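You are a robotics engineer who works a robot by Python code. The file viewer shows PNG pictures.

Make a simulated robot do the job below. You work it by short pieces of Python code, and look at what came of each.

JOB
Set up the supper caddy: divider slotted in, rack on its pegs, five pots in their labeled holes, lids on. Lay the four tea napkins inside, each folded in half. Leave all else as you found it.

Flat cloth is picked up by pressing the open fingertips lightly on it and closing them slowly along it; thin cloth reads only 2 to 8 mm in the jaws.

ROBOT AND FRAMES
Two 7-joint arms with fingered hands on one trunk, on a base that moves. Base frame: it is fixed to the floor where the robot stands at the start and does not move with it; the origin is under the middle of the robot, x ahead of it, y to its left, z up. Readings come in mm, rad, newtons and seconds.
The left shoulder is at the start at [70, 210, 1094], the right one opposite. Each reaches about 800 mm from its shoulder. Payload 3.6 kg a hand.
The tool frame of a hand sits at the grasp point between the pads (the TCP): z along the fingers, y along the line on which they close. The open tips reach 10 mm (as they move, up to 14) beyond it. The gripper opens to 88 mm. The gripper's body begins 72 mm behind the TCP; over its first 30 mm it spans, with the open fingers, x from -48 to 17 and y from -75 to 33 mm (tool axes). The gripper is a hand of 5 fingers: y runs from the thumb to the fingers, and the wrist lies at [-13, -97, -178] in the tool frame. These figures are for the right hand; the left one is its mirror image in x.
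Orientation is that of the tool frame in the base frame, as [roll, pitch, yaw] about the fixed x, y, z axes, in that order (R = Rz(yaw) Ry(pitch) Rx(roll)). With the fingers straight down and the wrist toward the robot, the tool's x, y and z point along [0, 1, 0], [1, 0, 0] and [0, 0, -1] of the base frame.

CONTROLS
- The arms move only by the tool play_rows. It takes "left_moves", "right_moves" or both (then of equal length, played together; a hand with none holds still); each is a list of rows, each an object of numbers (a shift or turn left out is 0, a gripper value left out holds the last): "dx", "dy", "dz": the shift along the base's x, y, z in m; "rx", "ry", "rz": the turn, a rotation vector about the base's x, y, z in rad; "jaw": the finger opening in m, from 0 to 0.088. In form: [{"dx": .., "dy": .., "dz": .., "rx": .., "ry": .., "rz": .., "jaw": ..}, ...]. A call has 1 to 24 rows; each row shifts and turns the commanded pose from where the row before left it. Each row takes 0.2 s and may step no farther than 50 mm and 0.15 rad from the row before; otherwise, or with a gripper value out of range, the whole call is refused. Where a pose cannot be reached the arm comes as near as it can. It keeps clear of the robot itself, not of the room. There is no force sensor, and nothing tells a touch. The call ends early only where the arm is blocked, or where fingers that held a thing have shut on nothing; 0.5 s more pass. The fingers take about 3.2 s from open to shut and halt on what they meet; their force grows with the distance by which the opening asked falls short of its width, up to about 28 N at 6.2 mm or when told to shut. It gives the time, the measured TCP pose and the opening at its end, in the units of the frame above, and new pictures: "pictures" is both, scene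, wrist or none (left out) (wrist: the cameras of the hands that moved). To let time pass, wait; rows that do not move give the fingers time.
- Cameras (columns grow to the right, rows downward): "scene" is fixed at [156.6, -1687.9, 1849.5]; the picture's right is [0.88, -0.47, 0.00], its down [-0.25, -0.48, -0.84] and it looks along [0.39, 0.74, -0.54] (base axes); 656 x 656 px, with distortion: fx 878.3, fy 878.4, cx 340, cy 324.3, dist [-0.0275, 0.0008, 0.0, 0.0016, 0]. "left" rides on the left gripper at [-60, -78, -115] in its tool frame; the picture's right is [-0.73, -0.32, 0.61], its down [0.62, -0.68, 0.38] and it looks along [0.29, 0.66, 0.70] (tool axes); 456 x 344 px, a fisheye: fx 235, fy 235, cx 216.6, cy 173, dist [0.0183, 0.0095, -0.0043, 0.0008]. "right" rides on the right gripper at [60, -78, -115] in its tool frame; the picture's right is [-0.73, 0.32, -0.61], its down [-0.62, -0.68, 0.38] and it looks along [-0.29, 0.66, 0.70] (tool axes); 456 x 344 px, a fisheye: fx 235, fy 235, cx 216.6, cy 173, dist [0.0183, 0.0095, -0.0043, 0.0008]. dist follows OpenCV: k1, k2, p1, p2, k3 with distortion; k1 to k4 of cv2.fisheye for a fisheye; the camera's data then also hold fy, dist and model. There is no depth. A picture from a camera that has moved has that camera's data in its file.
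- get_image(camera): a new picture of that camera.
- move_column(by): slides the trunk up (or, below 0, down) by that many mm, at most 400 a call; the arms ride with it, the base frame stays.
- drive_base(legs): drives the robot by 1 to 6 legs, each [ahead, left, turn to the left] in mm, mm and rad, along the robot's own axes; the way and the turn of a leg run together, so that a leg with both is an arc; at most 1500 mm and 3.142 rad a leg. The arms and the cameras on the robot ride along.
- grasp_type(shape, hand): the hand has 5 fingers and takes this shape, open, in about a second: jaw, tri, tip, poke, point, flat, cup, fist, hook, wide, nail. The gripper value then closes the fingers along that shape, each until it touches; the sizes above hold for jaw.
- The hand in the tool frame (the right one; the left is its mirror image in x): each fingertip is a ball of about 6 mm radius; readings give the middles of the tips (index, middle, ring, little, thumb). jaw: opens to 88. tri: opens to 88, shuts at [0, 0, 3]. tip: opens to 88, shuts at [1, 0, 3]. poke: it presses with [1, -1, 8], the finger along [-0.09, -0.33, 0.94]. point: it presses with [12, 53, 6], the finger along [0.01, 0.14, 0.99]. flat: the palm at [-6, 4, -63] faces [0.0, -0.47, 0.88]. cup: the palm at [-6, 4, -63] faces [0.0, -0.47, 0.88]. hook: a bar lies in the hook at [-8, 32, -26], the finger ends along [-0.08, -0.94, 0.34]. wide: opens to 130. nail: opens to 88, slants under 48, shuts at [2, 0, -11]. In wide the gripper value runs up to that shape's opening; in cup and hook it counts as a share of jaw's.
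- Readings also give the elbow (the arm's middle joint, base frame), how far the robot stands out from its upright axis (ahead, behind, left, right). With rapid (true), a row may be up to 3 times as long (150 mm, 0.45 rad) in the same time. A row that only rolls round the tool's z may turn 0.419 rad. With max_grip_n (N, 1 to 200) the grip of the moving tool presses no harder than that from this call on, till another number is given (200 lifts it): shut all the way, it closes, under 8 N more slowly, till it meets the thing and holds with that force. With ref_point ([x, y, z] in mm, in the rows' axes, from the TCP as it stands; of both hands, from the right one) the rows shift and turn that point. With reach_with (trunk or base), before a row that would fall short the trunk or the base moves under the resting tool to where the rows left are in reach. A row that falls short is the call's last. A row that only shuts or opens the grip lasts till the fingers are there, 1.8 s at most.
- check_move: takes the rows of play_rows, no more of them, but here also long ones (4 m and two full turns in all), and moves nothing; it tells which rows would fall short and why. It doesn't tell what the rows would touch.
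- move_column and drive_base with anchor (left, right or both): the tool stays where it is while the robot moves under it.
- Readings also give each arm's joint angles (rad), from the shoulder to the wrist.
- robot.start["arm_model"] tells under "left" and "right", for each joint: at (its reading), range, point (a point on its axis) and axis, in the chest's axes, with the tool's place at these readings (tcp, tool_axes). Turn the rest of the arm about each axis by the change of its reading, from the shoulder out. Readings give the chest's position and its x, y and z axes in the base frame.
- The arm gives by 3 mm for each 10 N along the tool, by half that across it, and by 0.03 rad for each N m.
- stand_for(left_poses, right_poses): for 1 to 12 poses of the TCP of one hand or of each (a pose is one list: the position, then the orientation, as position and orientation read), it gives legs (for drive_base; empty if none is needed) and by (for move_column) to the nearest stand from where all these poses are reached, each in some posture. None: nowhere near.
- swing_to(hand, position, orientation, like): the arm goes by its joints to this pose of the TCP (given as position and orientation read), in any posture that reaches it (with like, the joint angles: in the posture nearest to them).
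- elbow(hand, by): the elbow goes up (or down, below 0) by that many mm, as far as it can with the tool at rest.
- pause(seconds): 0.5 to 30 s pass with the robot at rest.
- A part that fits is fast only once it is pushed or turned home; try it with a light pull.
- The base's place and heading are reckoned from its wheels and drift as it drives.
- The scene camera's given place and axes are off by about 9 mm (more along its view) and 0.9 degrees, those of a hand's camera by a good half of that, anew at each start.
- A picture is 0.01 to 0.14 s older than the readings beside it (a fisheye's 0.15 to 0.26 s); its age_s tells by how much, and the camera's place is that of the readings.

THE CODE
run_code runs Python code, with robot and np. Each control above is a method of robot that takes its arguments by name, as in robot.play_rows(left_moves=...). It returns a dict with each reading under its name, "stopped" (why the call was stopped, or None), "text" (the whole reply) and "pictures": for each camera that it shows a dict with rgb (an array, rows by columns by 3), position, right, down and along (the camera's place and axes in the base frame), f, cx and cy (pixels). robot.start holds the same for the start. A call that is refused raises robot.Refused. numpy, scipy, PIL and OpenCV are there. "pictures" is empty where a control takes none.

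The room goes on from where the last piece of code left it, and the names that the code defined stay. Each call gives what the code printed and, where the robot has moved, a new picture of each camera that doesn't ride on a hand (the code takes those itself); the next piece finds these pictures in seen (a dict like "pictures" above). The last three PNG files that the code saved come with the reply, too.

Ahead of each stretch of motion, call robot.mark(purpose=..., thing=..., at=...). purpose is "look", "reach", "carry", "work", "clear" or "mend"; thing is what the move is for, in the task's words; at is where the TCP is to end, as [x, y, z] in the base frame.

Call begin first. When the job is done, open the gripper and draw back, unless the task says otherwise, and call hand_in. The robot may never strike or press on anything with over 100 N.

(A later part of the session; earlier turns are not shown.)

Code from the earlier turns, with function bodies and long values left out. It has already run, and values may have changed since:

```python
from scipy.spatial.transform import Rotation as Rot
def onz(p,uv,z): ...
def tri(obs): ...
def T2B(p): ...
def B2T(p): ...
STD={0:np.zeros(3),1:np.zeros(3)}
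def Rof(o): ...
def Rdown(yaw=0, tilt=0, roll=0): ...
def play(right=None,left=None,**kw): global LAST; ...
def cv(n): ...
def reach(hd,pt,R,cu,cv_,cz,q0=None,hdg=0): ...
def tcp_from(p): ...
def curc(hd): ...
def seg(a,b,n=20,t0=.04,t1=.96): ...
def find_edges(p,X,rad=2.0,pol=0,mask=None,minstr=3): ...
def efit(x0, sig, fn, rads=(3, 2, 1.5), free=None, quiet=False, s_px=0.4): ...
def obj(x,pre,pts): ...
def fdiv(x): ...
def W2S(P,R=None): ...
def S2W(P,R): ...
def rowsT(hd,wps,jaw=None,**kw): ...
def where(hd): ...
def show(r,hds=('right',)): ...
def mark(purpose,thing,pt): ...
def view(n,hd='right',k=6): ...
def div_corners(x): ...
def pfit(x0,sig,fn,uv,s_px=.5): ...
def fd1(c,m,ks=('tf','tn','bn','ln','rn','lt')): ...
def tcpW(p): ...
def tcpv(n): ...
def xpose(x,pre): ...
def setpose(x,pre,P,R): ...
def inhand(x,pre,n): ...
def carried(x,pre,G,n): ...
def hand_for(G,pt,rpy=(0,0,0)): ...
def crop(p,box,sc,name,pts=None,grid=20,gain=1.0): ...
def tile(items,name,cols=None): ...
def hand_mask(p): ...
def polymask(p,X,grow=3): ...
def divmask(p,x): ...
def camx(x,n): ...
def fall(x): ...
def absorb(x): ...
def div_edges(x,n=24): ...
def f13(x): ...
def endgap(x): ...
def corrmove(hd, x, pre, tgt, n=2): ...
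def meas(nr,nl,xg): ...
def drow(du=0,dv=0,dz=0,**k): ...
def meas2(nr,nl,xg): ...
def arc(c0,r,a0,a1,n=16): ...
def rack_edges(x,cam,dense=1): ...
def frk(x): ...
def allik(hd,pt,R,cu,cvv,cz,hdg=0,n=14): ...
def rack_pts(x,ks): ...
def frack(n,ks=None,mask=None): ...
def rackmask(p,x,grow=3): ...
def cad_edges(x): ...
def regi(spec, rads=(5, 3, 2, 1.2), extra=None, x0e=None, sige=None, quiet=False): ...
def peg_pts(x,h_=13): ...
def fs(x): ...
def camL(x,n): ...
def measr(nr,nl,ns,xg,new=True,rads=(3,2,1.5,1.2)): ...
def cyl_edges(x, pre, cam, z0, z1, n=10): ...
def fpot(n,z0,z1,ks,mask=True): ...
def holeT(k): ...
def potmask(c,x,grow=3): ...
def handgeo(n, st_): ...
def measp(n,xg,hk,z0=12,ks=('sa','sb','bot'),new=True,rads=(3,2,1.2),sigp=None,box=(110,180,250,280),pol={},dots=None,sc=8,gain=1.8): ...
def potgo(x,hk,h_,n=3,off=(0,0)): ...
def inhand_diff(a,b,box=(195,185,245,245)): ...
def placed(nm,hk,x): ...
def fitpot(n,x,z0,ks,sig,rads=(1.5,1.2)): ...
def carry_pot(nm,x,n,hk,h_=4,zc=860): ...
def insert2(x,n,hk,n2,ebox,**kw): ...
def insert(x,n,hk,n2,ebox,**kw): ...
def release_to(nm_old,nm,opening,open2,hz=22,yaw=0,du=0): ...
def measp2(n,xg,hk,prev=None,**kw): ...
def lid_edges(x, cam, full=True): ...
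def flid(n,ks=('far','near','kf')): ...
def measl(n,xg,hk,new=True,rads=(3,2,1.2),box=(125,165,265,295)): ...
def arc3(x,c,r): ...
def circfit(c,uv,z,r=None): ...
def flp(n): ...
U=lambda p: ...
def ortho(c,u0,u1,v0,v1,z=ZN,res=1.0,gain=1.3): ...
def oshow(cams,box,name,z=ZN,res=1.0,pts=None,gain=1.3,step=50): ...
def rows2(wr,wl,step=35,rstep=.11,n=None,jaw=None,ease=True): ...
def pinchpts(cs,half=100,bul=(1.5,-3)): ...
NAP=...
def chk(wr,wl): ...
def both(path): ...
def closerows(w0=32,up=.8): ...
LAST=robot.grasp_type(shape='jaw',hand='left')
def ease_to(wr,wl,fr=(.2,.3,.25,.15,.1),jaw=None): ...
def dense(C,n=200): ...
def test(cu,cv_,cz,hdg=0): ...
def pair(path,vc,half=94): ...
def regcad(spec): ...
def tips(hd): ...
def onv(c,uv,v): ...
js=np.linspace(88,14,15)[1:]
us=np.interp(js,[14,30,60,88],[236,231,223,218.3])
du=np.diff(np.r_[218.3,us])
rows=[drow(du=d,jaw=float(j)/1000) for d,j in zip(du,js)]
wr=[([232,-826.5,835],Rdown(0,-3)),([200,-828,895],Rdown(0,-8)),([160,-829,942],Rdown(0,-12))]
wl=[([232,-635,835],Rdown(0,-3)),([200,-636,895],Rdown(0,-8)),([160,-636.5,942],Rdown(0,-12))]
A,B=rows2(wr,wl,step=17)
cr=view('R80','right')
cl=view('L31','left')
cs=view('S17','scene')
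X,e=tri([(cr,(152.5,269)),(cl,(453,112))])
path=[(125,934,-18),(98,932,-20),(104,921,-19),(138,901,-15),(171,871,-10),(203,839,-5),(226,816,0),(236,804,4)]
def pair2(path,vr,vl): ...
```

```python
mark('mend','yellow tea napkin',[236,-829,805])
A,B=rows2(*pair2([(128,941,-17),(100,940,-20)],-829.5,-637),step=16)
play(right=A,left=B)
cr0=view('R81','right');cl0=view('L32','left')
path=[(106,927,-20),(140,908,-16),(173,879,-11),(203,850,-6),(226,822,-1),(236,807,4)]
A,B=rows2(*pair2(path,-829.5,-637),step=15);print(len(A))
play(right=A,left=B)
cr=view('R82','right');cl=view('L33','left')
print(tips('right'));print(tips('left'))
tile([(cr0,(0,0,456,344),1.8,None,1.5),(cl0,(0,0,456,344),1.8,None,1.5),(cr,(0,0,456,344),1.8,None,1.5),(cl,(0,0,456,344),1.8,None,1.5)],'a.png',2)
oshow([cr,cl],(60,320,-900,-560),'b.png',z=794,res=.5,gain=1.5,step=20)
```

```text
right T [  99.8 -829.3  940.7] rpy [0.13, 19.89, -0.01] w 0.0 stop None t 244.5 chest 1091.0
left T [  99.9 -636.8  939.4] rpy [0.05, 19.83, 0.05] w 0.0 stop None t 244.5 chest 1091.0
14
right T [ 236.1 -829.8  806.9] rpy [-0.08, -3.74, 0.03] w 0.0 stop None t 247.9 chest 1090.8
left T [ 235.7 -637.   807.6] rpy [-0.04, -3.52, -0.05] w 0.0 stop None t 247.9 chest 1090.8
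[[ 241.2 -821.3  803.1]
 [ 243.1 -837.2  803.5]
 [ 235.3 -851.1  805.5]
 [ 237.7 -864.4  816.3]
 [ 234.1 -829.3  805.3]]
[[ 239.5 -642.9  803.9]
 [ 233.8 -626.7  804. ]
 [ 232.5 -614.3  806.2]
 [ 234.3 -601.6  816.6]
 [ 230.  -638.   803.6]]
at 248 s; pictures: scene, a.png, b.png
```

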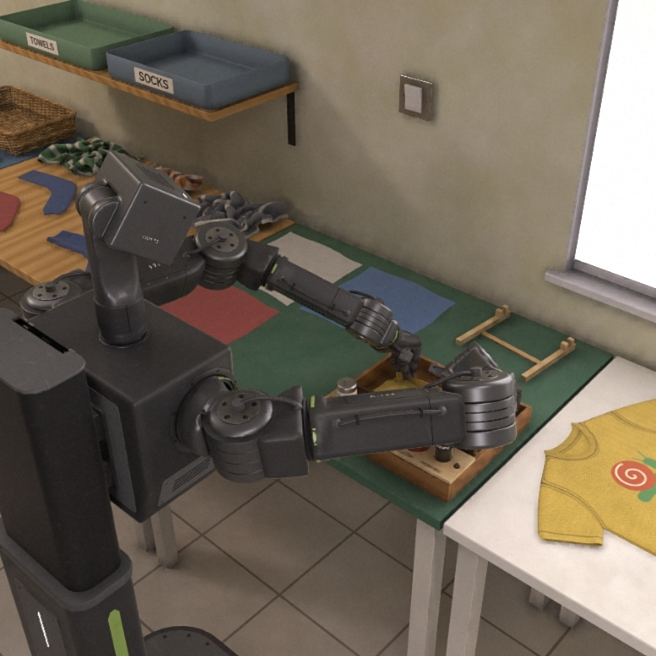

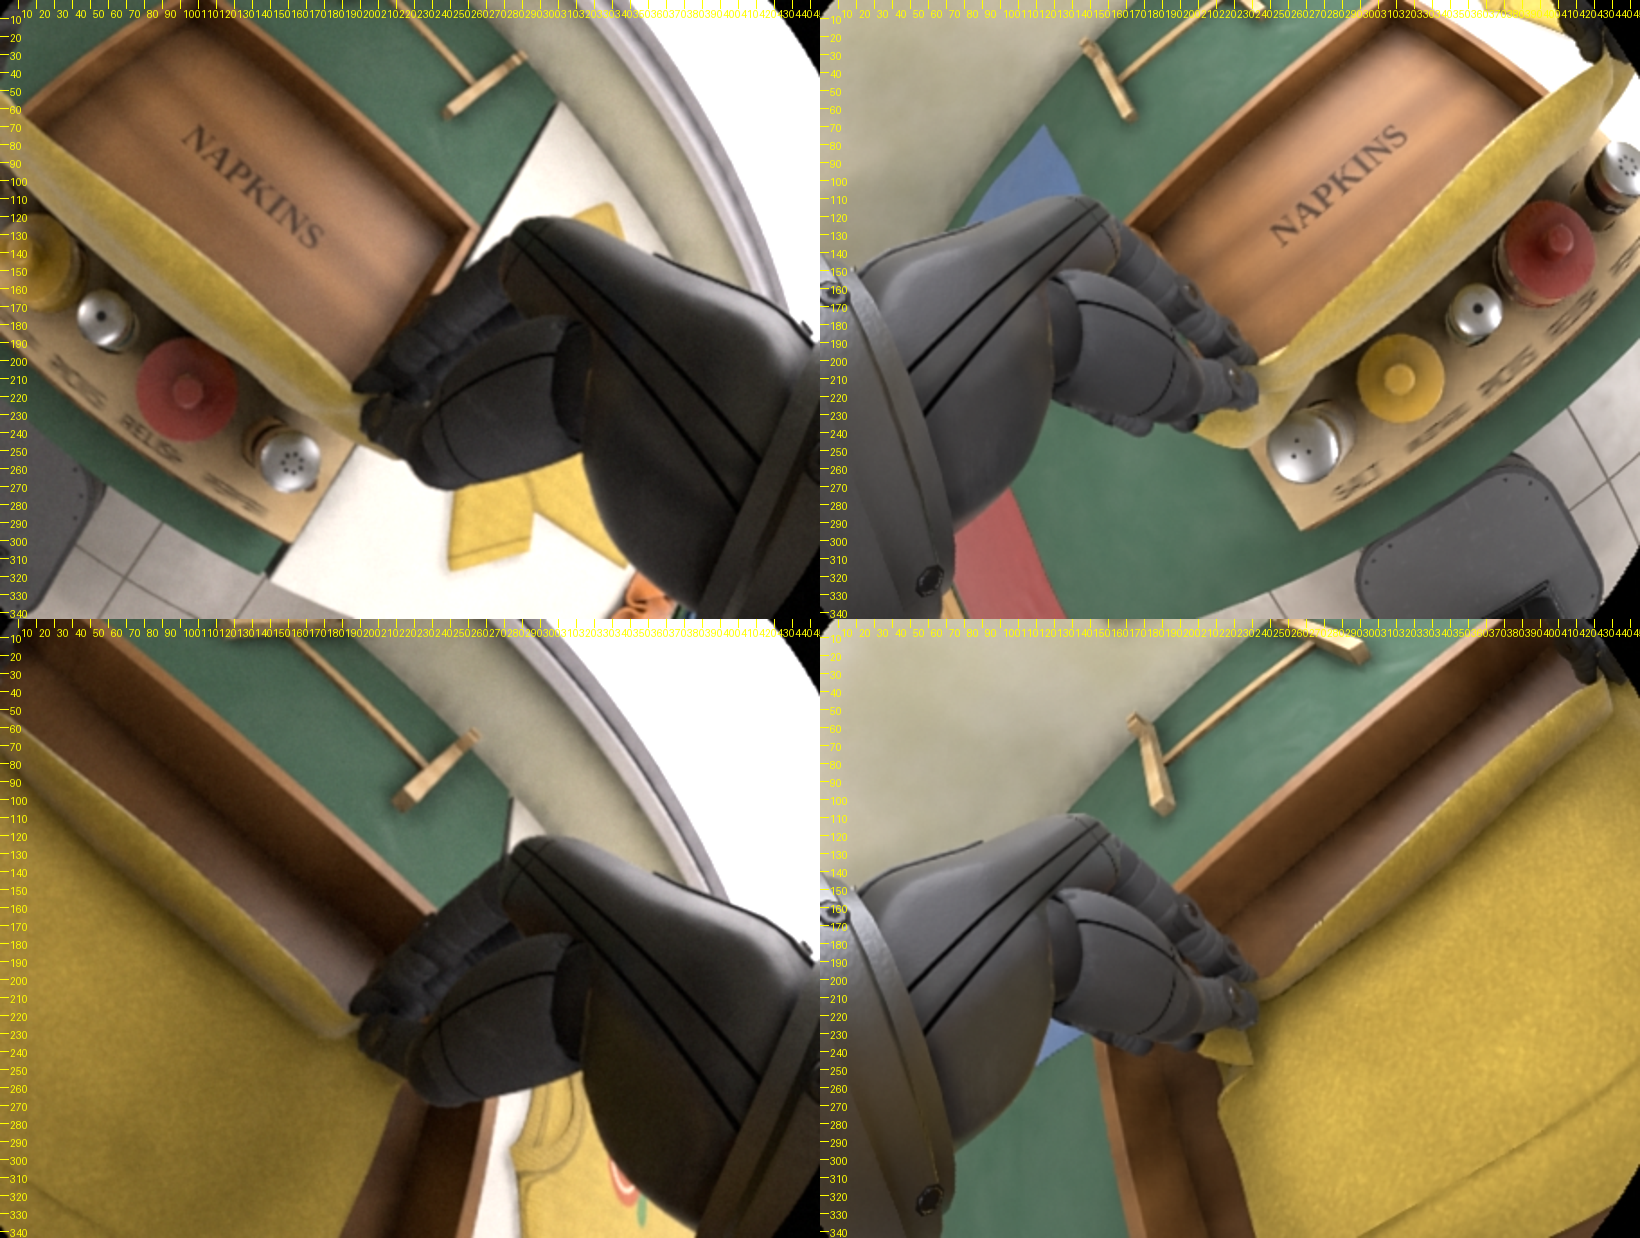

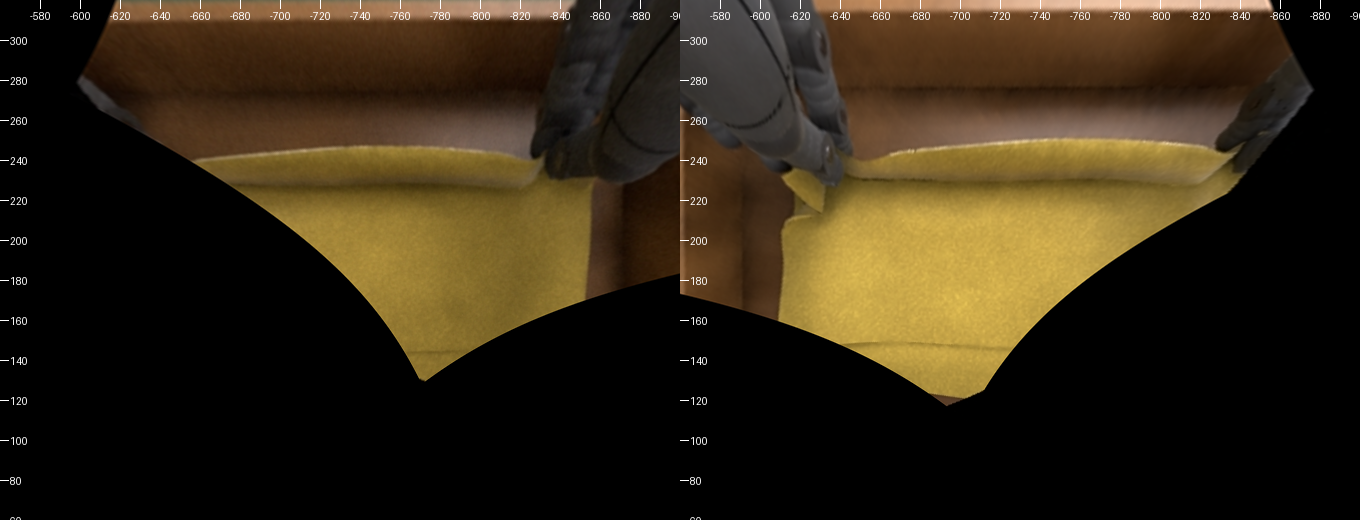

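```python
mark('work','yellow tea napkin',[227,-829,805])
A,B=ease_to(([236,-829.5,802.3],Rdown(0,8)),([236,-637,803],Rdown(0,8)),fr=(.6,.4))
op=[drow(du=-2,dz=.8,jaw=.013),drow(du=-2.5,dz=.5,jaw=.02),drow(du=-2.5,dz=.4,jaw=.026),drow(du=-2,dz=.4,jaw=.032)]
play(right=A+op,left=B+op)
cr=view('R83','right');cl=view('L34','left')
print(tips('right'));print(tips('left'))
tile([(cr,(0,0,456,344),1.8,None,1.5),(cl,(0,0,456,344),1.8,None,1.5)],'a.png',2)
oshow([cr,cl],(60,320,-900,-560),'b.png',z=794,res=.5,gain=1.5,step=20)
```

```text
right T [ 227.4 -829.6  804.2] rpy [0.04, -8.13, 0.0] w 28.5 stop None t 249.7 chest 1090.8
left T [ 227.  -636.8  804.8] rpy [-0.06, -8.33, -0.08] w 30.1 stop None t 249.7 chest 1090.8
[[ 250.3 -823.1  803. ]
 [ 249.8 -837.4  803.8]
 [ 250.3 -851.1  807.3]
 [ 251.4 -864.2  817.3]
 [ 205.8 -828.5  798.2]]
[[ 247.2 -641.9  805.2]
 [ 248.4 -627.9  805.7]
 [ 247.5 -613.9  808.3]
 [ 248.3 -601.5  818.3]
 [ 204.3 -637.5  798.6]]
at 250 s; pictures: scene, a.png, b.png
```

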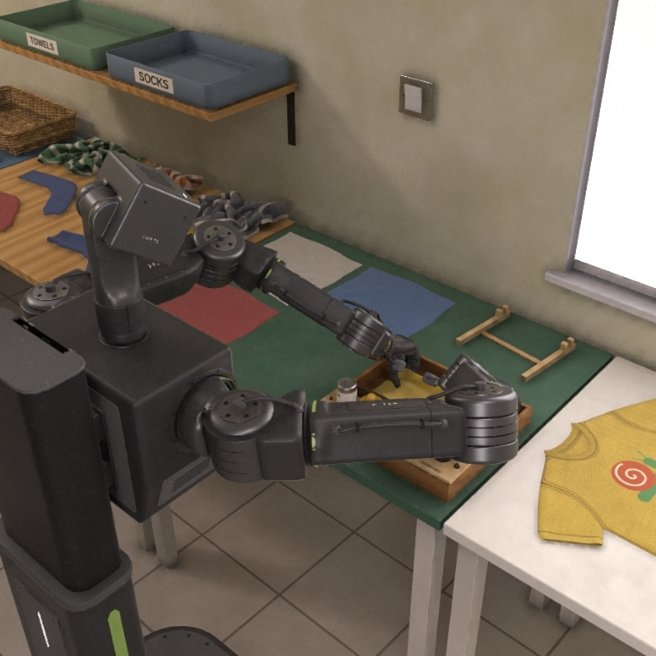

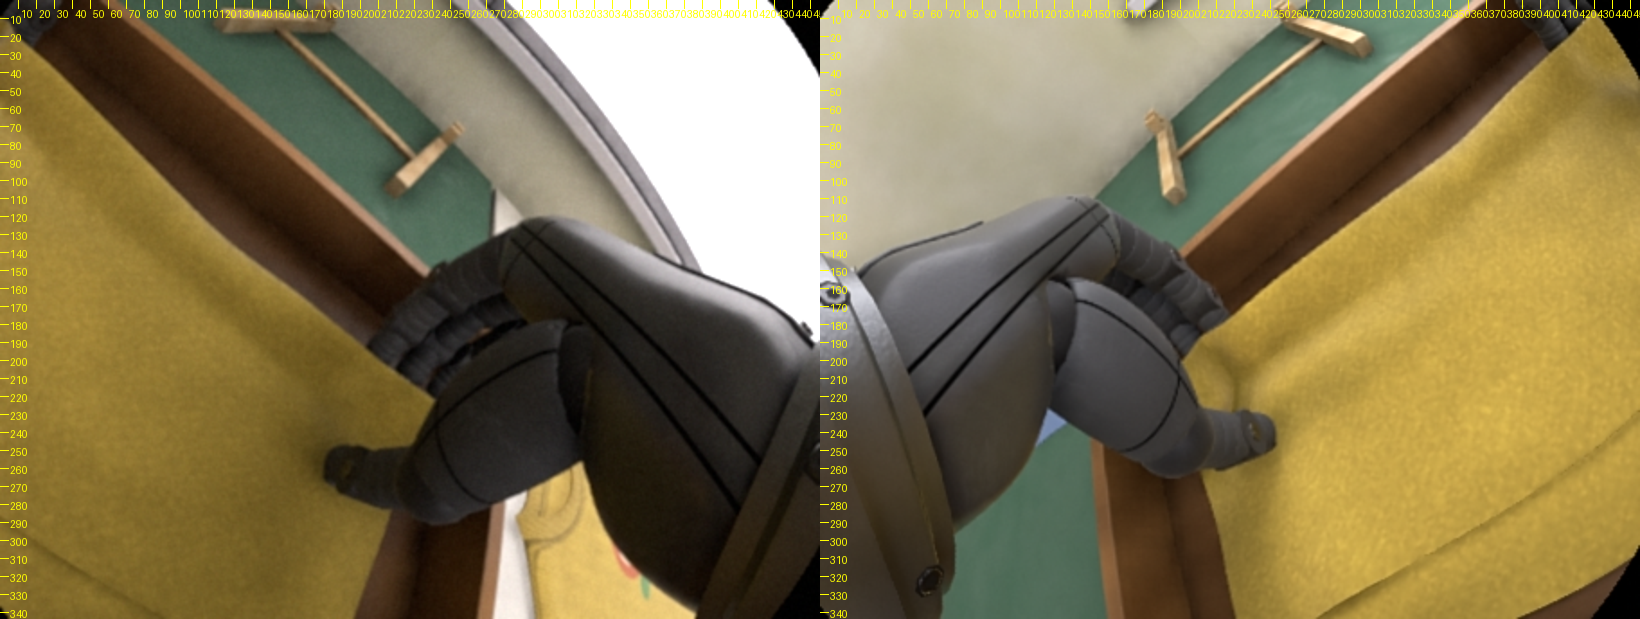

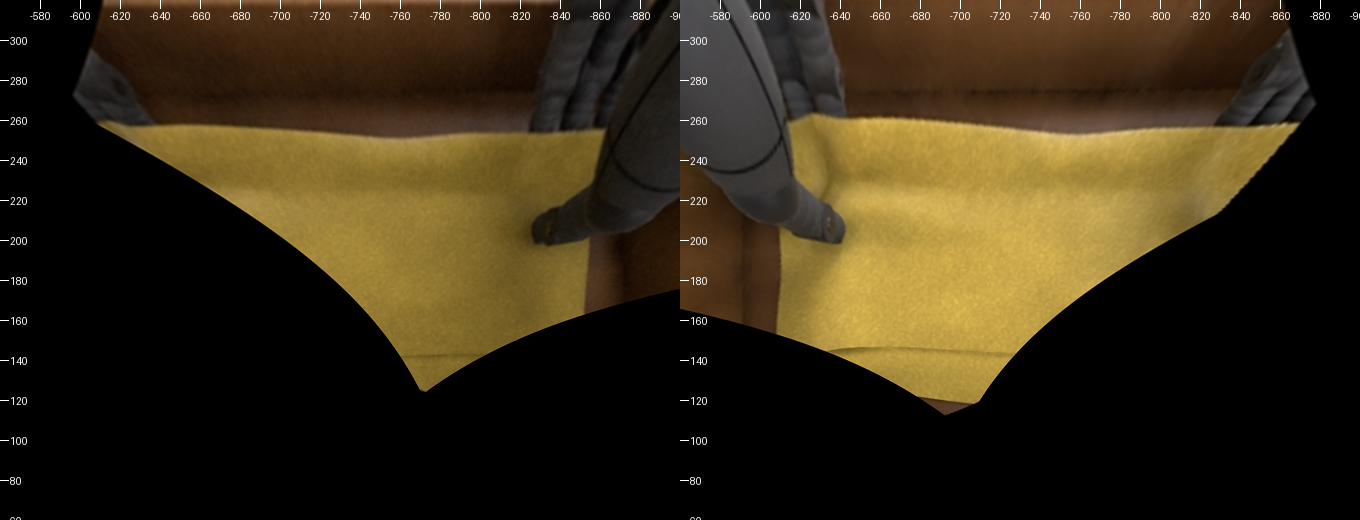

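```python
def tcp_from_thumb(u,z,tilt,op,zt=2.9):
    y=-(6.8+op/2);t=np.radians(tilt)
    return u-(y*np.cos(t)+zt*np.sin(t)), z-(y*np.sin(t)-zt*np.cos(t))
def seqrows(hd,seq,v):
    # seq: list of (u,z,tilt,jaw or None): one row each
    P,R=curc(hd);rows=[]
    for u,z,t,j in seq:
        Q,S=W2S(T2B([u,v,z]),Rdown(0,t));d=(Q-P)/1000;rv=Rot.from_matrix(S@R.T).as_rotvec()
        r=dict(zip(['dx','dy','dz','rx','ry','rz'],map(float,[*d,*rv])))
        if j is not None: r['jaw']=float(j)/1000
        rows.append(r);P,R=Q,S
    return rows
seq=[]
for u,z,t,op,j in [(205,796.8,10,32,None),(205,795.9,12,32,None),(200,795.9,12,38,38),(194.5,795.9,12,44,44),(188.5,795.9,12,50,50),(183,795.9,12,55,55)]:
    seq.append((*tcp_from_thumb(u,z,t,op),t,j))
print(np.round([s[:2] for s in seq],1))
play(right=seqrows('right',seq,-829.5),left=seqrows('left',seq,-637))
cr=view('R84','right');cl=view('L35','left')
print(tips('right'));print(tips('left'))
tile([(cr,(0,0,456,344),1.8,None,1.5),(cl,(0,0,456,344),1.8,None,1.5)],'a.png',2)
oshow([cr,cl],(60,320,-900,-560),'b.png',z=794,res=.5,gain=1.5,step=20)
```

```text
[[227.  803.6]
 [226.7 803.5]
 [224.6 804.1]
 [222.1 804.7]
 [219.  805.3]
 [215.9 805.9]]
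right T [ 215.8 -829.2  807.2] rpy [-0.26, -11.88, 0.07] w 58.2 stop None t 251.5 chest 1090.8
left T [ 216.  -637.6  807.7] rpy [-0.02, -11.74, -0.08] w 57.9 stop None t 251.5 chest 1090.8
[[ 250.6 -823.3  809.4]
 [ 249.7 -838.8  809.8]
 [ 249.9 -851.1  814.4]
 [ 247.5 -863.2  823.7]
 [ 179.7 -827.7  796.7]]
[[ 247.6 -643.   811.5]
 [ 248.2 -628.6  811.7]
 [ 248.9 -615.   814.5]
 [ 248.4 -601.4  825.4]
 [ 177.4 -637.8  797.7]]
at 252 s; pictures: scene, a.png, b.png
```

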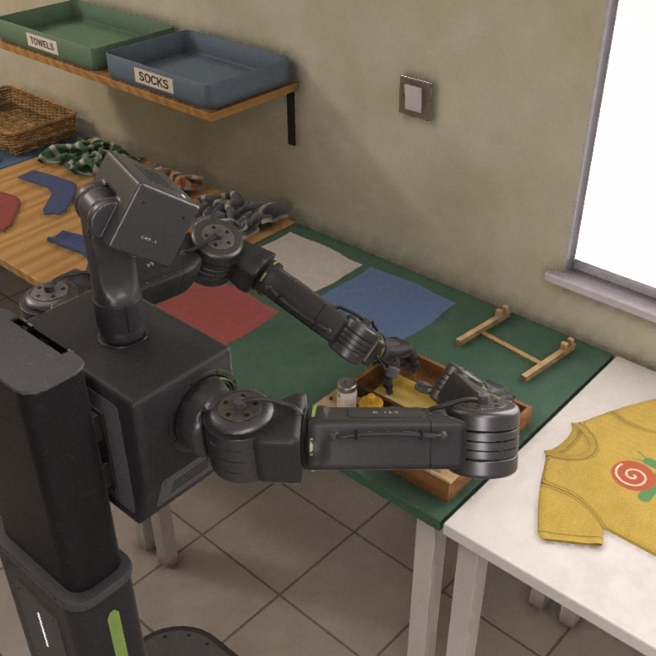

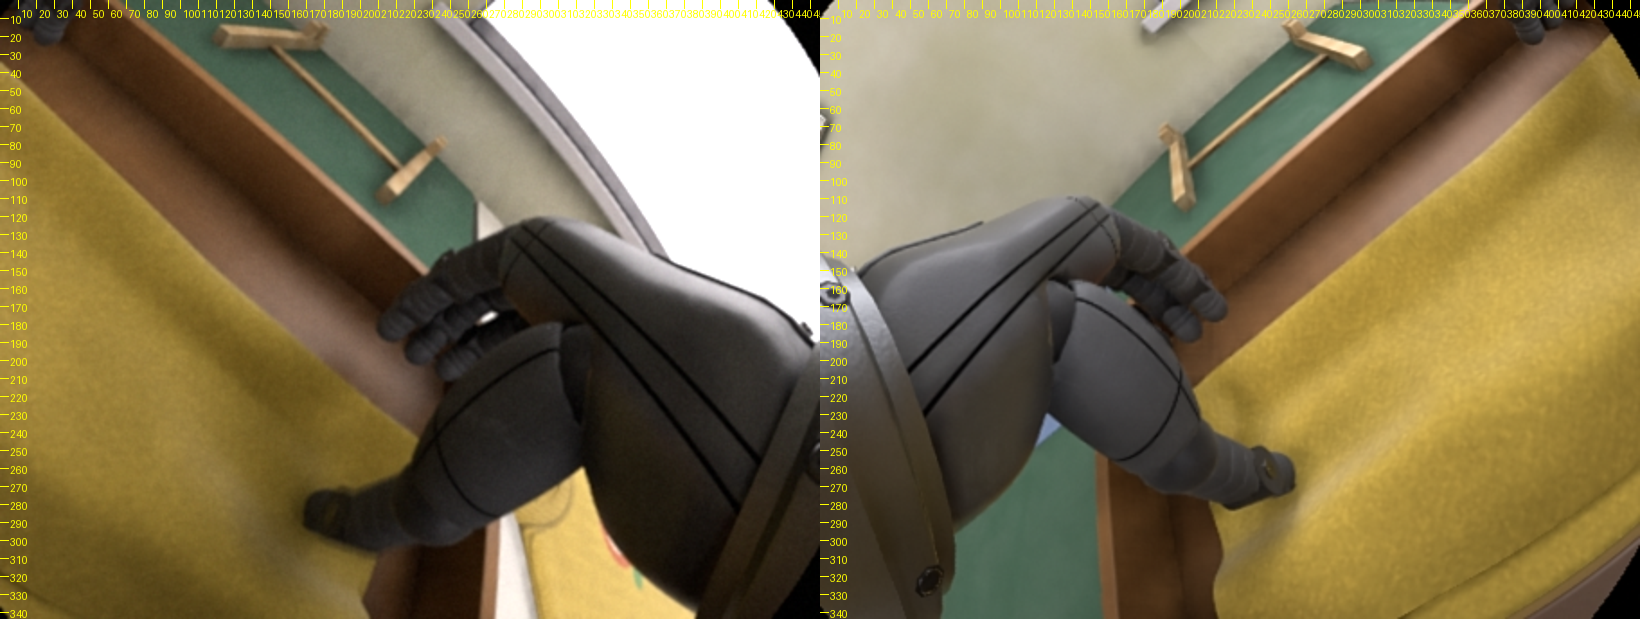

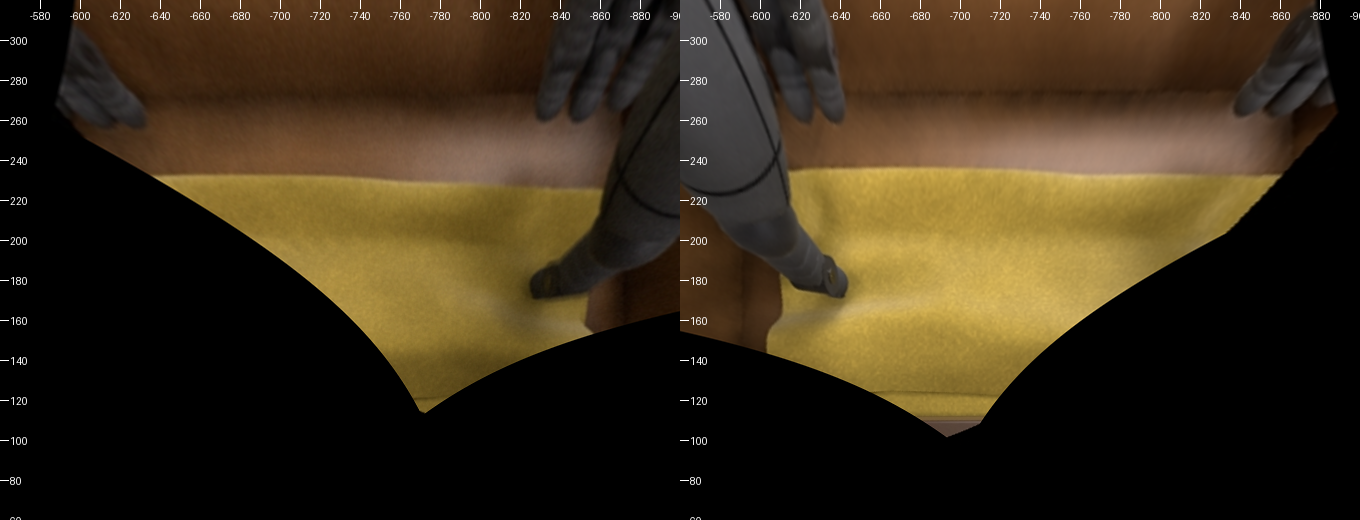

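```python
mark('clear','yellow tea napkin',[200,-829,935])
A,B=rows2(*pair2([(216,830,8),(200,935,0)],-829.5,-637),step=25);print(len(A))
A[2]['jaw']=B[2]['jaw']=0.06
play(right=A,left=B)
cr=view('R85','right');cl=view('L36','left');cs=view('S18','scene')
tile([(cr,(0,0,456,344),1.8,None,1.5),(cl,(0,0,456,344),1.8,None,1.5)],'a.png',2)
oshow([cr,cl],(60,320,-900,-560),'b.png',z=794,res=.4,gain=1.5,step=20)
```

```text
7
right T [ 200.5 -829.9  933.9] rpy [0.16, -0.27, -0.19] w 61.1 stop None t 254.4 chest 1090.8
left T [ 200.7 -637.   932.8] rpy [0.17, -0.21, 0.26] w 61.1 stop None t 254.4 chest 1090.8
at 254 s; pictures: scene, a.png, b.png
```

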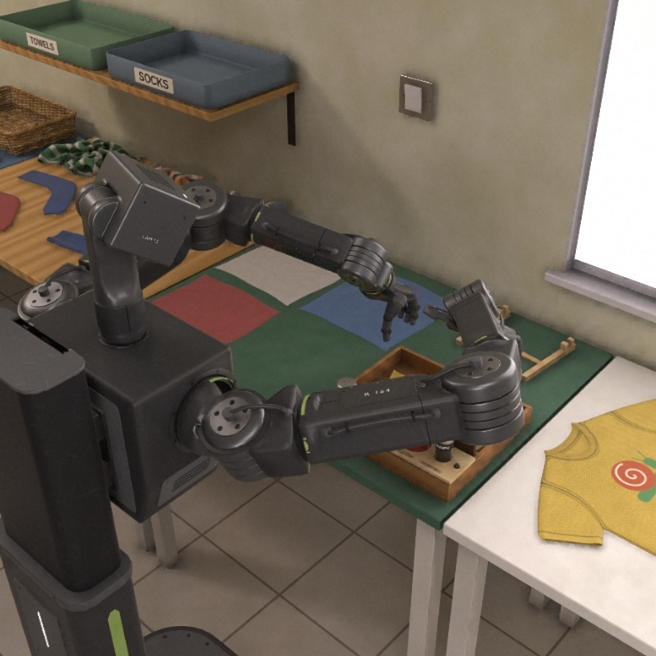

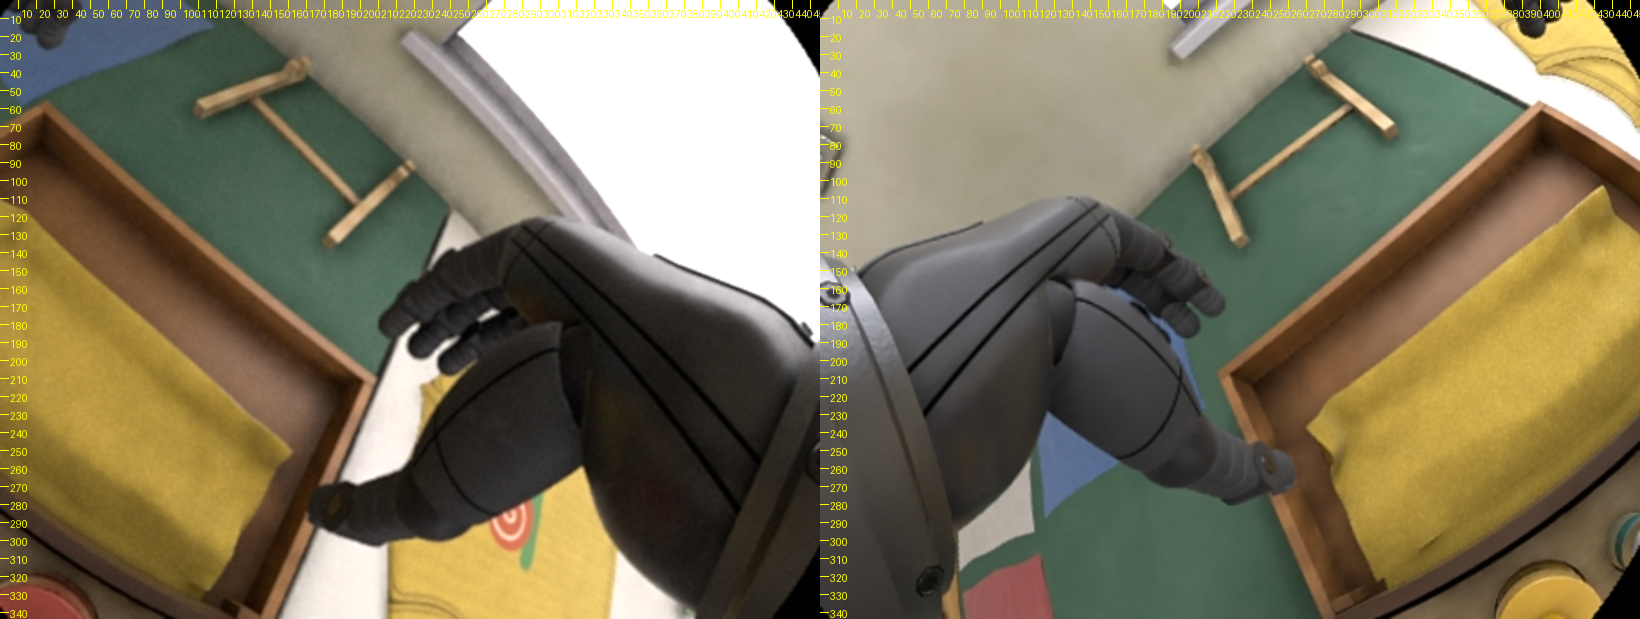

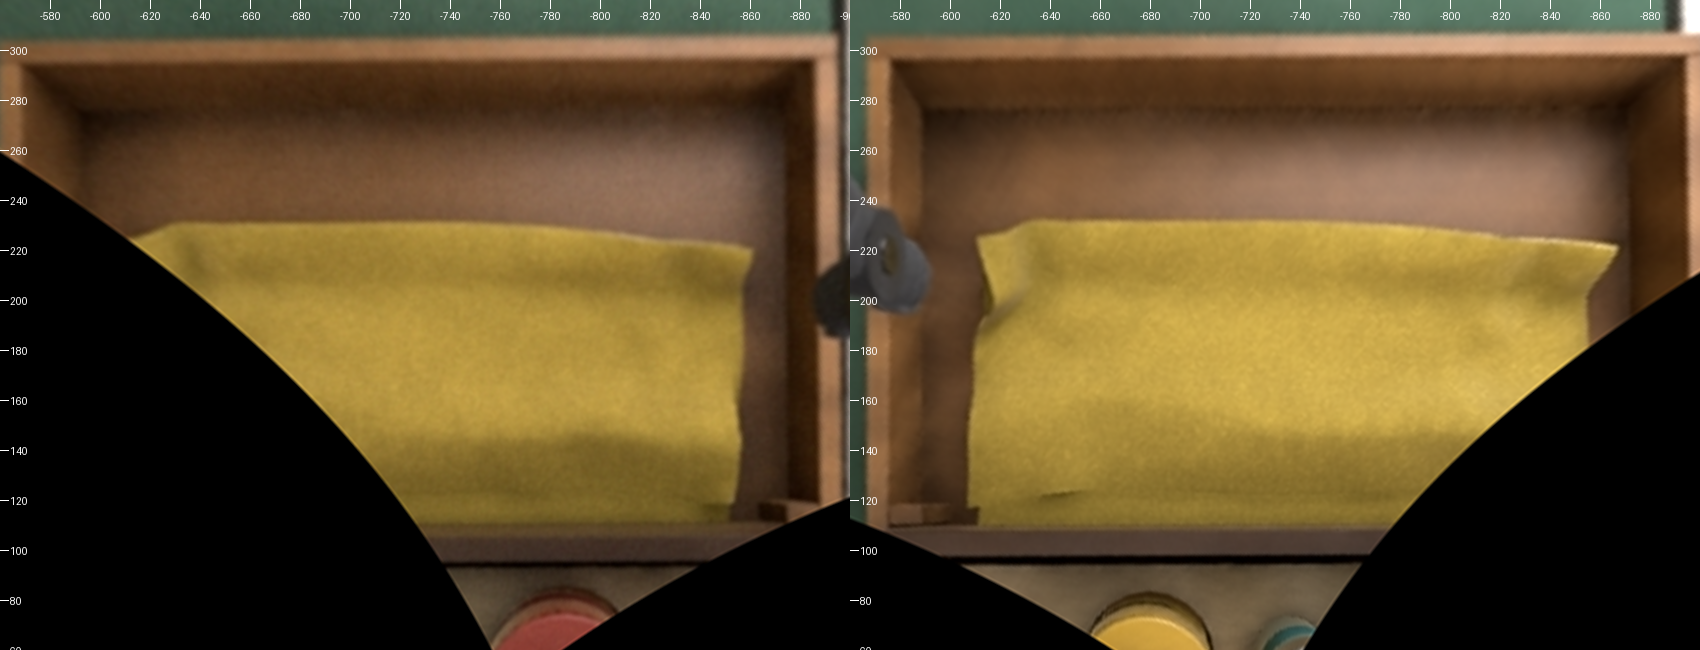

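```python
X,e=tri([(cr,(162,251)),(cl,(435,103))]);print('crest R end',B2T(X).round(1),e)
a=cv('R71');b=cv('L22')
for nm,p,q in [('nl',(69,71.5),None),('nr',(184.5,173),(350,79.5)),('fr',(234,98),(271.5,30.5)),('fl',(155.5,27),(193.5,100))]:
    print(nm,B2T(onz(a,p,780.5)).round(1),None if q is None else B2T(onz(b,q,780.5)).round(1))
print(NAP)
oshow([a,b,cs],(260,590,-580,-250),'b.png',z=780.5,res=.6,gain=1.3,step=50)
```

```text
crest R end [ 214.1 -855.4  809.7] [0.4, 0.4]
nl [ 293.8 -290.   780.5] None
nr [ 292.2 -536.9  780.5] [ 295.3 -536.   780.5]
fr [ 541.7 -539.1  780.5] [ 543.8 -540.4  780.5]
fl [ 541.7 -293.5  780.5] [ 542.7 -294.1  780.5]
{'yellow': [(14.3, -281.6), (1.6, -532), (256.5, -545), (267, -296)], 'blue': [(294, -290), (294, -538), (546, -541), (548, -295)], 'red': [(10, -17), (6, -266), (259, -268), (261, -20)], 'white': [(297, -12), (284, -263), (539, -275), (550, -26)]}
at 254 s; pictures: b.png
```

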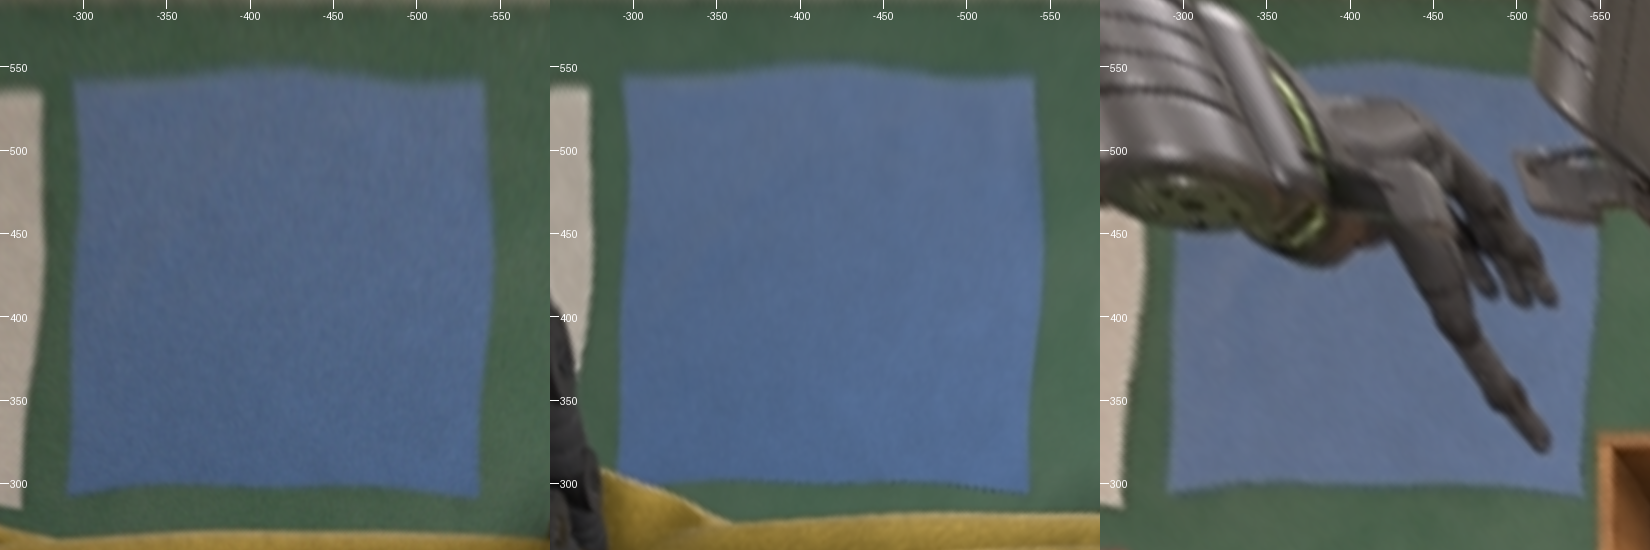

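```python
def chkstand(cu,cv_,wr,wl):
    c=B2T(S2W(np.array(LAST['chest position']),np.eye(3))[0]);d=np.array([c[0]-cu,c[1]-cv_,0])
    chk([(np.array(p)+d,R) for p,R in wr],[(np.array(p)+d,R) for p,R in wl])
lay=[(165,975,-8),(100,945,-20),(140,908,-16),(203,850,-6),(240,820,0),(230,940,0)]
for cu,cv_ in [(-285,-437),(-300,-450),(-300,-480)]:
    print('stand',cu,cv_)
    wr,wl=pair2([(420,900,0),(420,788,0),(400,960,-3)],-517.5,-323.5);a,b=pair2(lay,-829,-635)
    print('blue');chkstand(cu,cv_,wr+a,wl+b)
    wr,wl=pair2([(134,900,0),(134,788,0),(150,975,-3)],-240,-46)
    print('red');chkstand(cu,cv_,wr,wl)
```

```text
stand -285 -437
blue
right hand would fall short: row 5 (row 5: joint 3, 6 at its end (1 is at the shoulder); short by 23.0 mm and 0.07 rad; another posture of the arm reaches the last pose; with reach_with the robot looks for a place from which the rows are in reach)
red
every row is in reach
stand -300 -450
blue
every row is in reach
red
every row is in reach
stand -300 -480
blue
every row is in reach
red
right hand would fall short: row 1, 2, 3 (row 1: joint 2, 6 at its end (1 is at the shoulder); short by 5.0 mm and 0.0 rad; no clear posture reaches the last pose from here; it does with the base 71.0 mm ahead and 71.0 to the left and the trunk moved by 150.0; with reach_with the robot looks for a place from which the rows are in reach)
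at 254 s; pictures: scene
```

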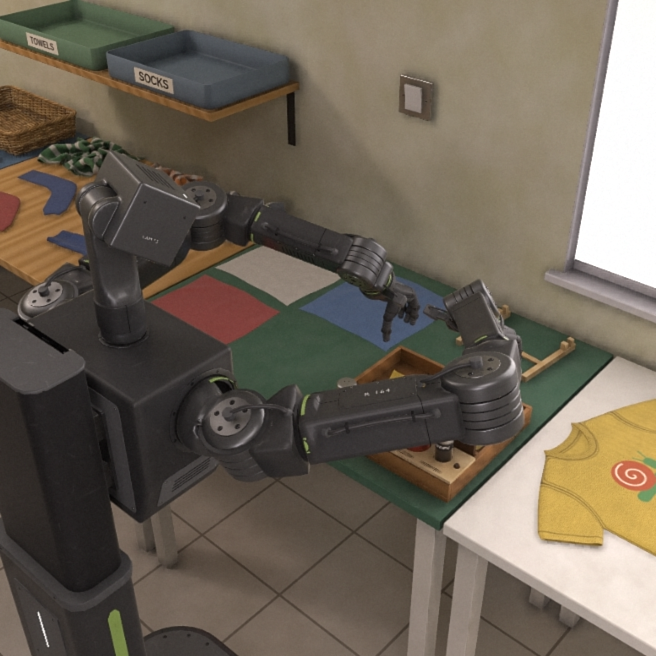

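```python
c0=B2T(S2W(np.array(LAST['chest position']),np.eye(3))[0]);print(c0,LAST['robot x, y, heading'],np.degrees(LAST['robot x, y, heading'][2]))
mark('reach','blue tea napkin',[420,-517.5,789])
LAST=robot.drive_base(legs=[[float(-303-c0[0]),float(-450-c0[1]),0.0]])
STD[6]=STD[5].copy();SN=6
print(LAST['stopped'],B2T(S2W(np.array(LAST['chest position']),np.eye(3))[0]),where('right'),where('left'))
cr=view('R86','right');cl=view('L37','left')
A,B=rows2([([380,-560,915],Rdown(0,0)),([420,-517.5,850],Rdown(0,.5))],[([380,-366,915],Rdown(0,0)),([420,-323.5,850],Rdown(0,.5))],step=35,jaw=72);print(len(A))
play(right=A,left=B)
cr2=view('R87','right');cl2=view('L38','left');cs=view('S19','scene')
oshow([cr,cl,cr2,cl2],(260,590,-580,-250),'b.png',z=780.5,res=.7,gain=1.3,step=50,pts=[(293.8,-290),(293.5,-536.5),(542.7,-539.7),(542.2,-293.8)])
tile([(cs,(320,300,560,520),4,None,1.4)],'a.png',1)
```

```text
[-386.9 -565.  1090.8] [302.7, -677.4, 0.387] 22.17346667156286
None [-305.6 -452.4 1090.8] (array([ 282., -716.,  934.]), array([ 0.1, -0.2, -0.1])) (array([ 282.2, -523.1,  932. ]), array([ 0.1, -0.1,  0.4]))
9
right T [ 420.4 -516.6  850.3] rpy [0.04, -0.42, 0.01] w 73.0 stop None t 259.3 chest 1091.2
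left T [ 419.2 -323.8  850.8] rpy [-0.07, -0.51, -0.27] w 73.0 stop None t 259.3 chest 1091.2
at 259 s; pictures: scene, b.png, a.png
```

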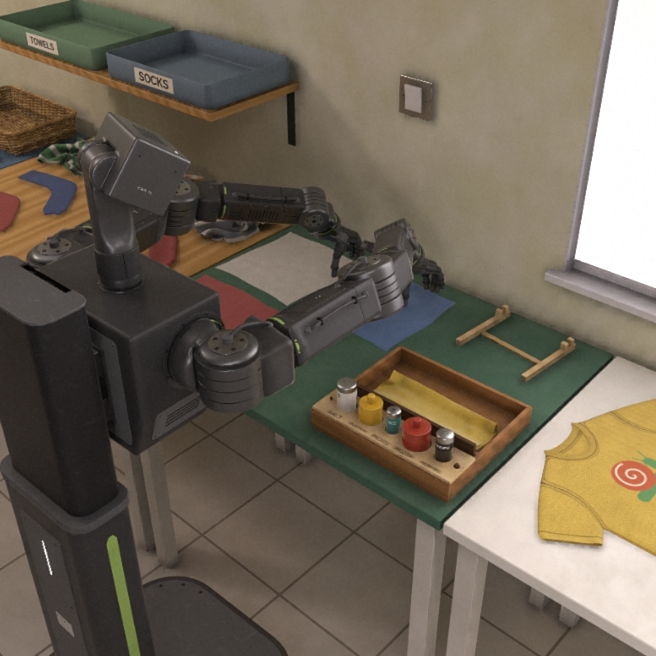

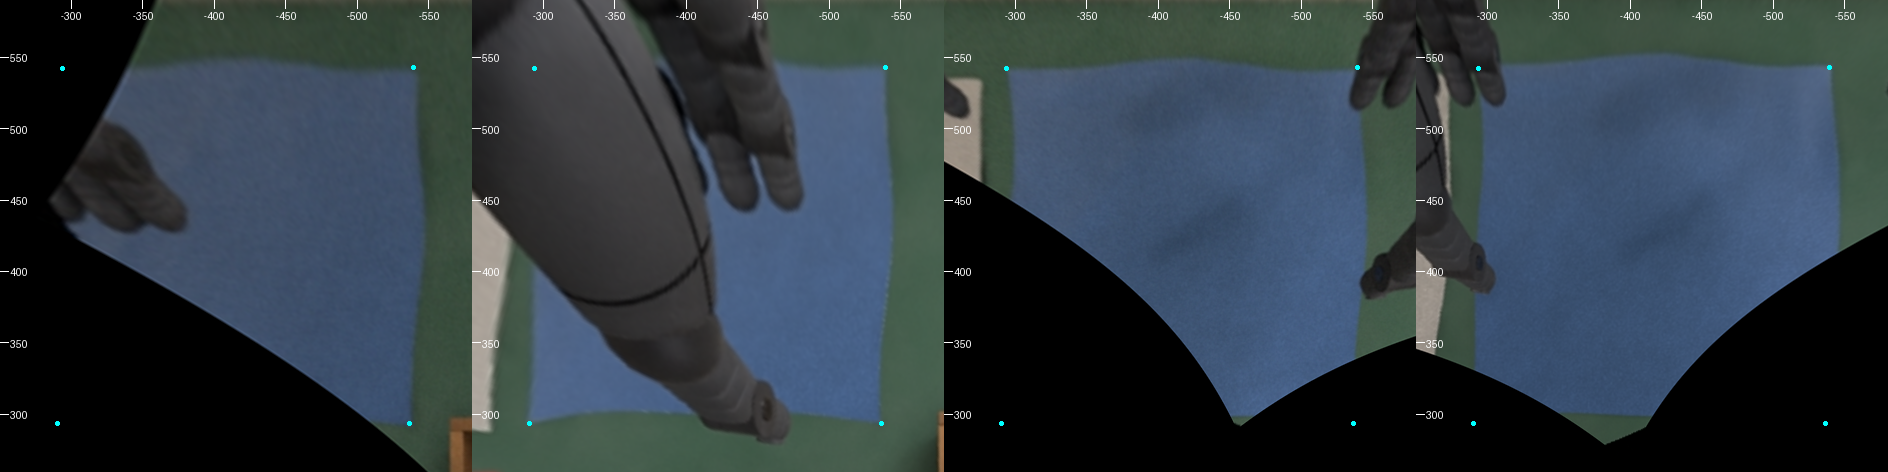

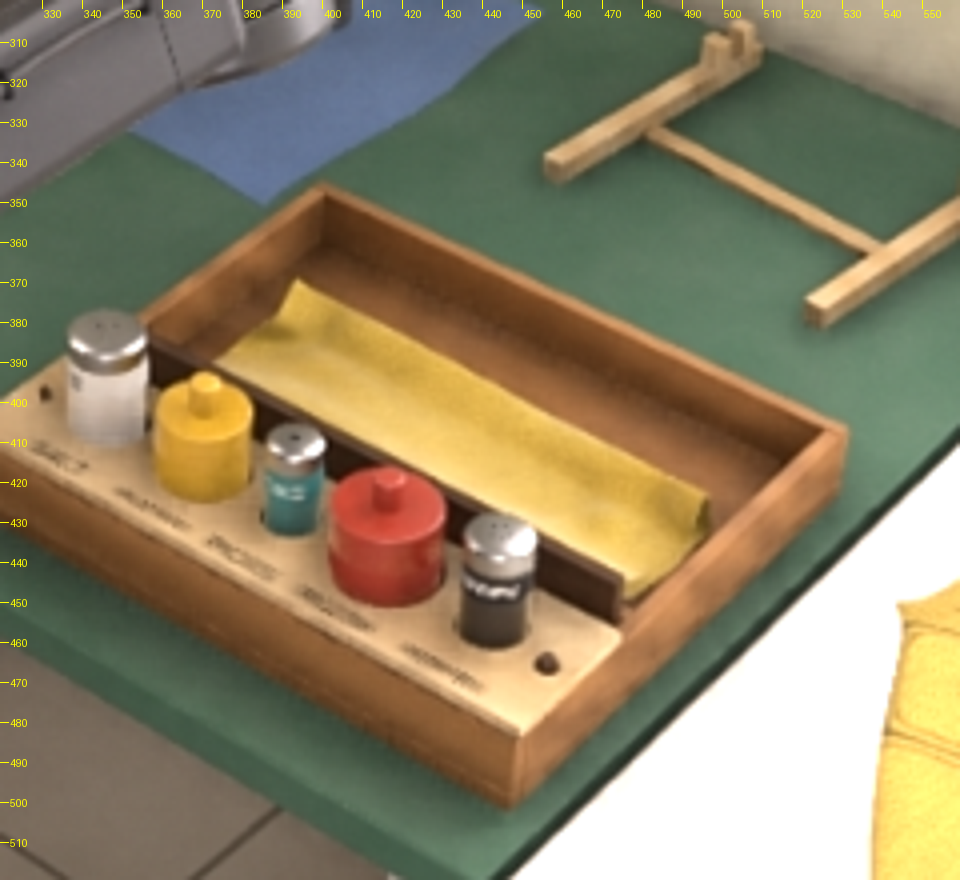

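```python
A,B=ease_to(([419,-517.5,788.3],Rdown(0,.7)),([420,-323.5,788.3],Rdown(0,.7)),fr=(.22,.32,.26,.13,.05,.02))
play(right=A,left=B)
print(tips('right'));print(tips('left'))
```

```text
right T [ 418.2 -518.7  788.4] rpy [0.03, -0.96, 0.01] w 73.3 stop None t 261.8 chest 1091.2
left T [ 420.7 -323.9  789.7] rpy [0.18, -0.81, 0.16] w 70.4 stop None t 261.8 chest 1091.2
[[ 460.2 -513.3  785.2]
 [ 460.7 -527.4  785.5]
 [ 461.  -540.2  789.1]
 [ 462.  -553.8  801.8]
 [ 375.8 -517.7  784.9]]
[[ 461.7 -329.2  786.9]
 [ 461.9 -314.8  787. ]
 [ 460.7 -300.   789.8]
 [ 460.3 -288.6  802.7]
 [ 376.6 -324.7  786.7]]
at 262 s; pictures: scene
```

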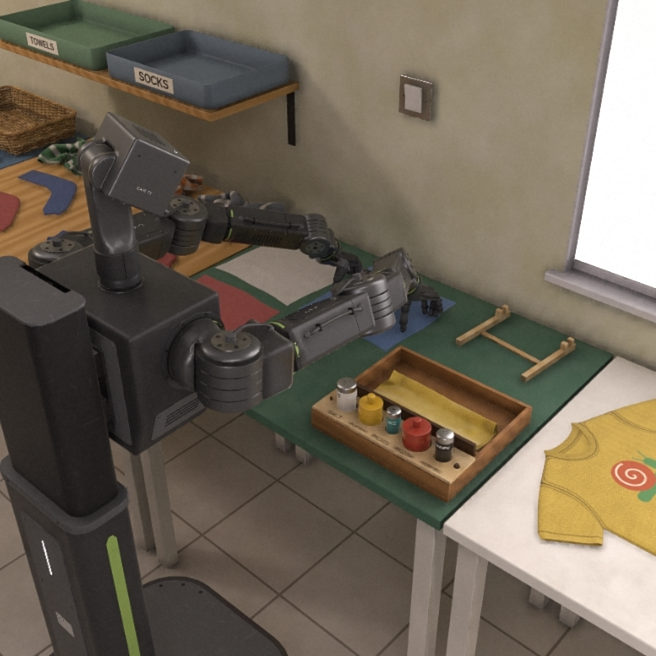

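```python
js=[66,60,54,48,42,36]
Rr=[drow(dz=-1.5)]+[drow(jaw=j/1000) for j in js];Ll=[drow()]+[drow(jaw=j/1000) for j in js]
play(right=Rr,left=Ll)
cr=view('R88','right');cl=view('L39','left')
print(tips('right'));print(tips('left'))
tile([(cr,(0,0,456,344),1.8,None,1.5),(cl,(0,0,456,344),1.8,None,1.5)],'a.png',2)
oshow([cr,cl],(260,590,-580,-250),'b.png',z=780.5,res=.5,gain=1.4,step=20,pts=[(293.8,-290),(293.5,-536.5),(542.7,-539.7),(542.2,-293.8)])
```

```text
t: 263.8
left_position: [964.0, -152.6, 790.3]
left_orientation: [3.133, -0.002, 1.96]
left_grip_width: 28.8
left_shape: jaw
left_fingertips: [[-5.4, 20.1, 2.6], [8.6, 19.7, 3.5], [23.3, 15.5, -0.2], [36.4, 17.0, -9.3], [0.4, -18.8, 1.5]]
left_joint angles: [1.457, 0.248, -1.845, 0.792, 1.225, -0.756, 0.808]
left_elbow: [584.0, -166.0, 1049.0]
right_position: [1036.7, -331.3, 788.0]
right_orientation: [3.126, 0.0, 1.956]
right_grip_width: 67.2
right_shape: jaw
right_fingertips: [[5.7, 37.6, 4.4], [-9.0, 38.0, 3.2], [-23.1, 38.4, -0.6], [-34.4, 38.2, -10.7], [0.2, -42.1, 1.9]]
right_joint angle
right T [ 418.1 -518.7  788.2] rpy [0.01, -0.97, -0.01] w 67.2 stop stopped in row 2 (right hand): the held thing left the tool; the commanded pose is now the measured one t 263.8 chest 1091.1
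left T [ 419.8 -324.2  790. ] rpy [0.18, -0.51, 0.13] w 28.8 stop stopped in row 2 (right hand): the held thing left the tool; the commanded pose is now the measured one t 263.8 chest 1091.1
[[ 456.6 -511.8  784.2]
 [ 456.9 -526.5  785.4]
 [ 457.2 -540.6  789.2]
 [ 456.9 -551.9  799.3]
 [ 376.8 -517.3  785.4]]
[[ 439.  -329.9  787.9]
 [ 438.6 -315.9  787. ]
 [ 434.3 -301.2  790.7]
 [ 435.7 -288.2  799.8]
 [ 400.1 -324.2  788.6]]
at 265 s; pictures: scene, a.png, b.png
```

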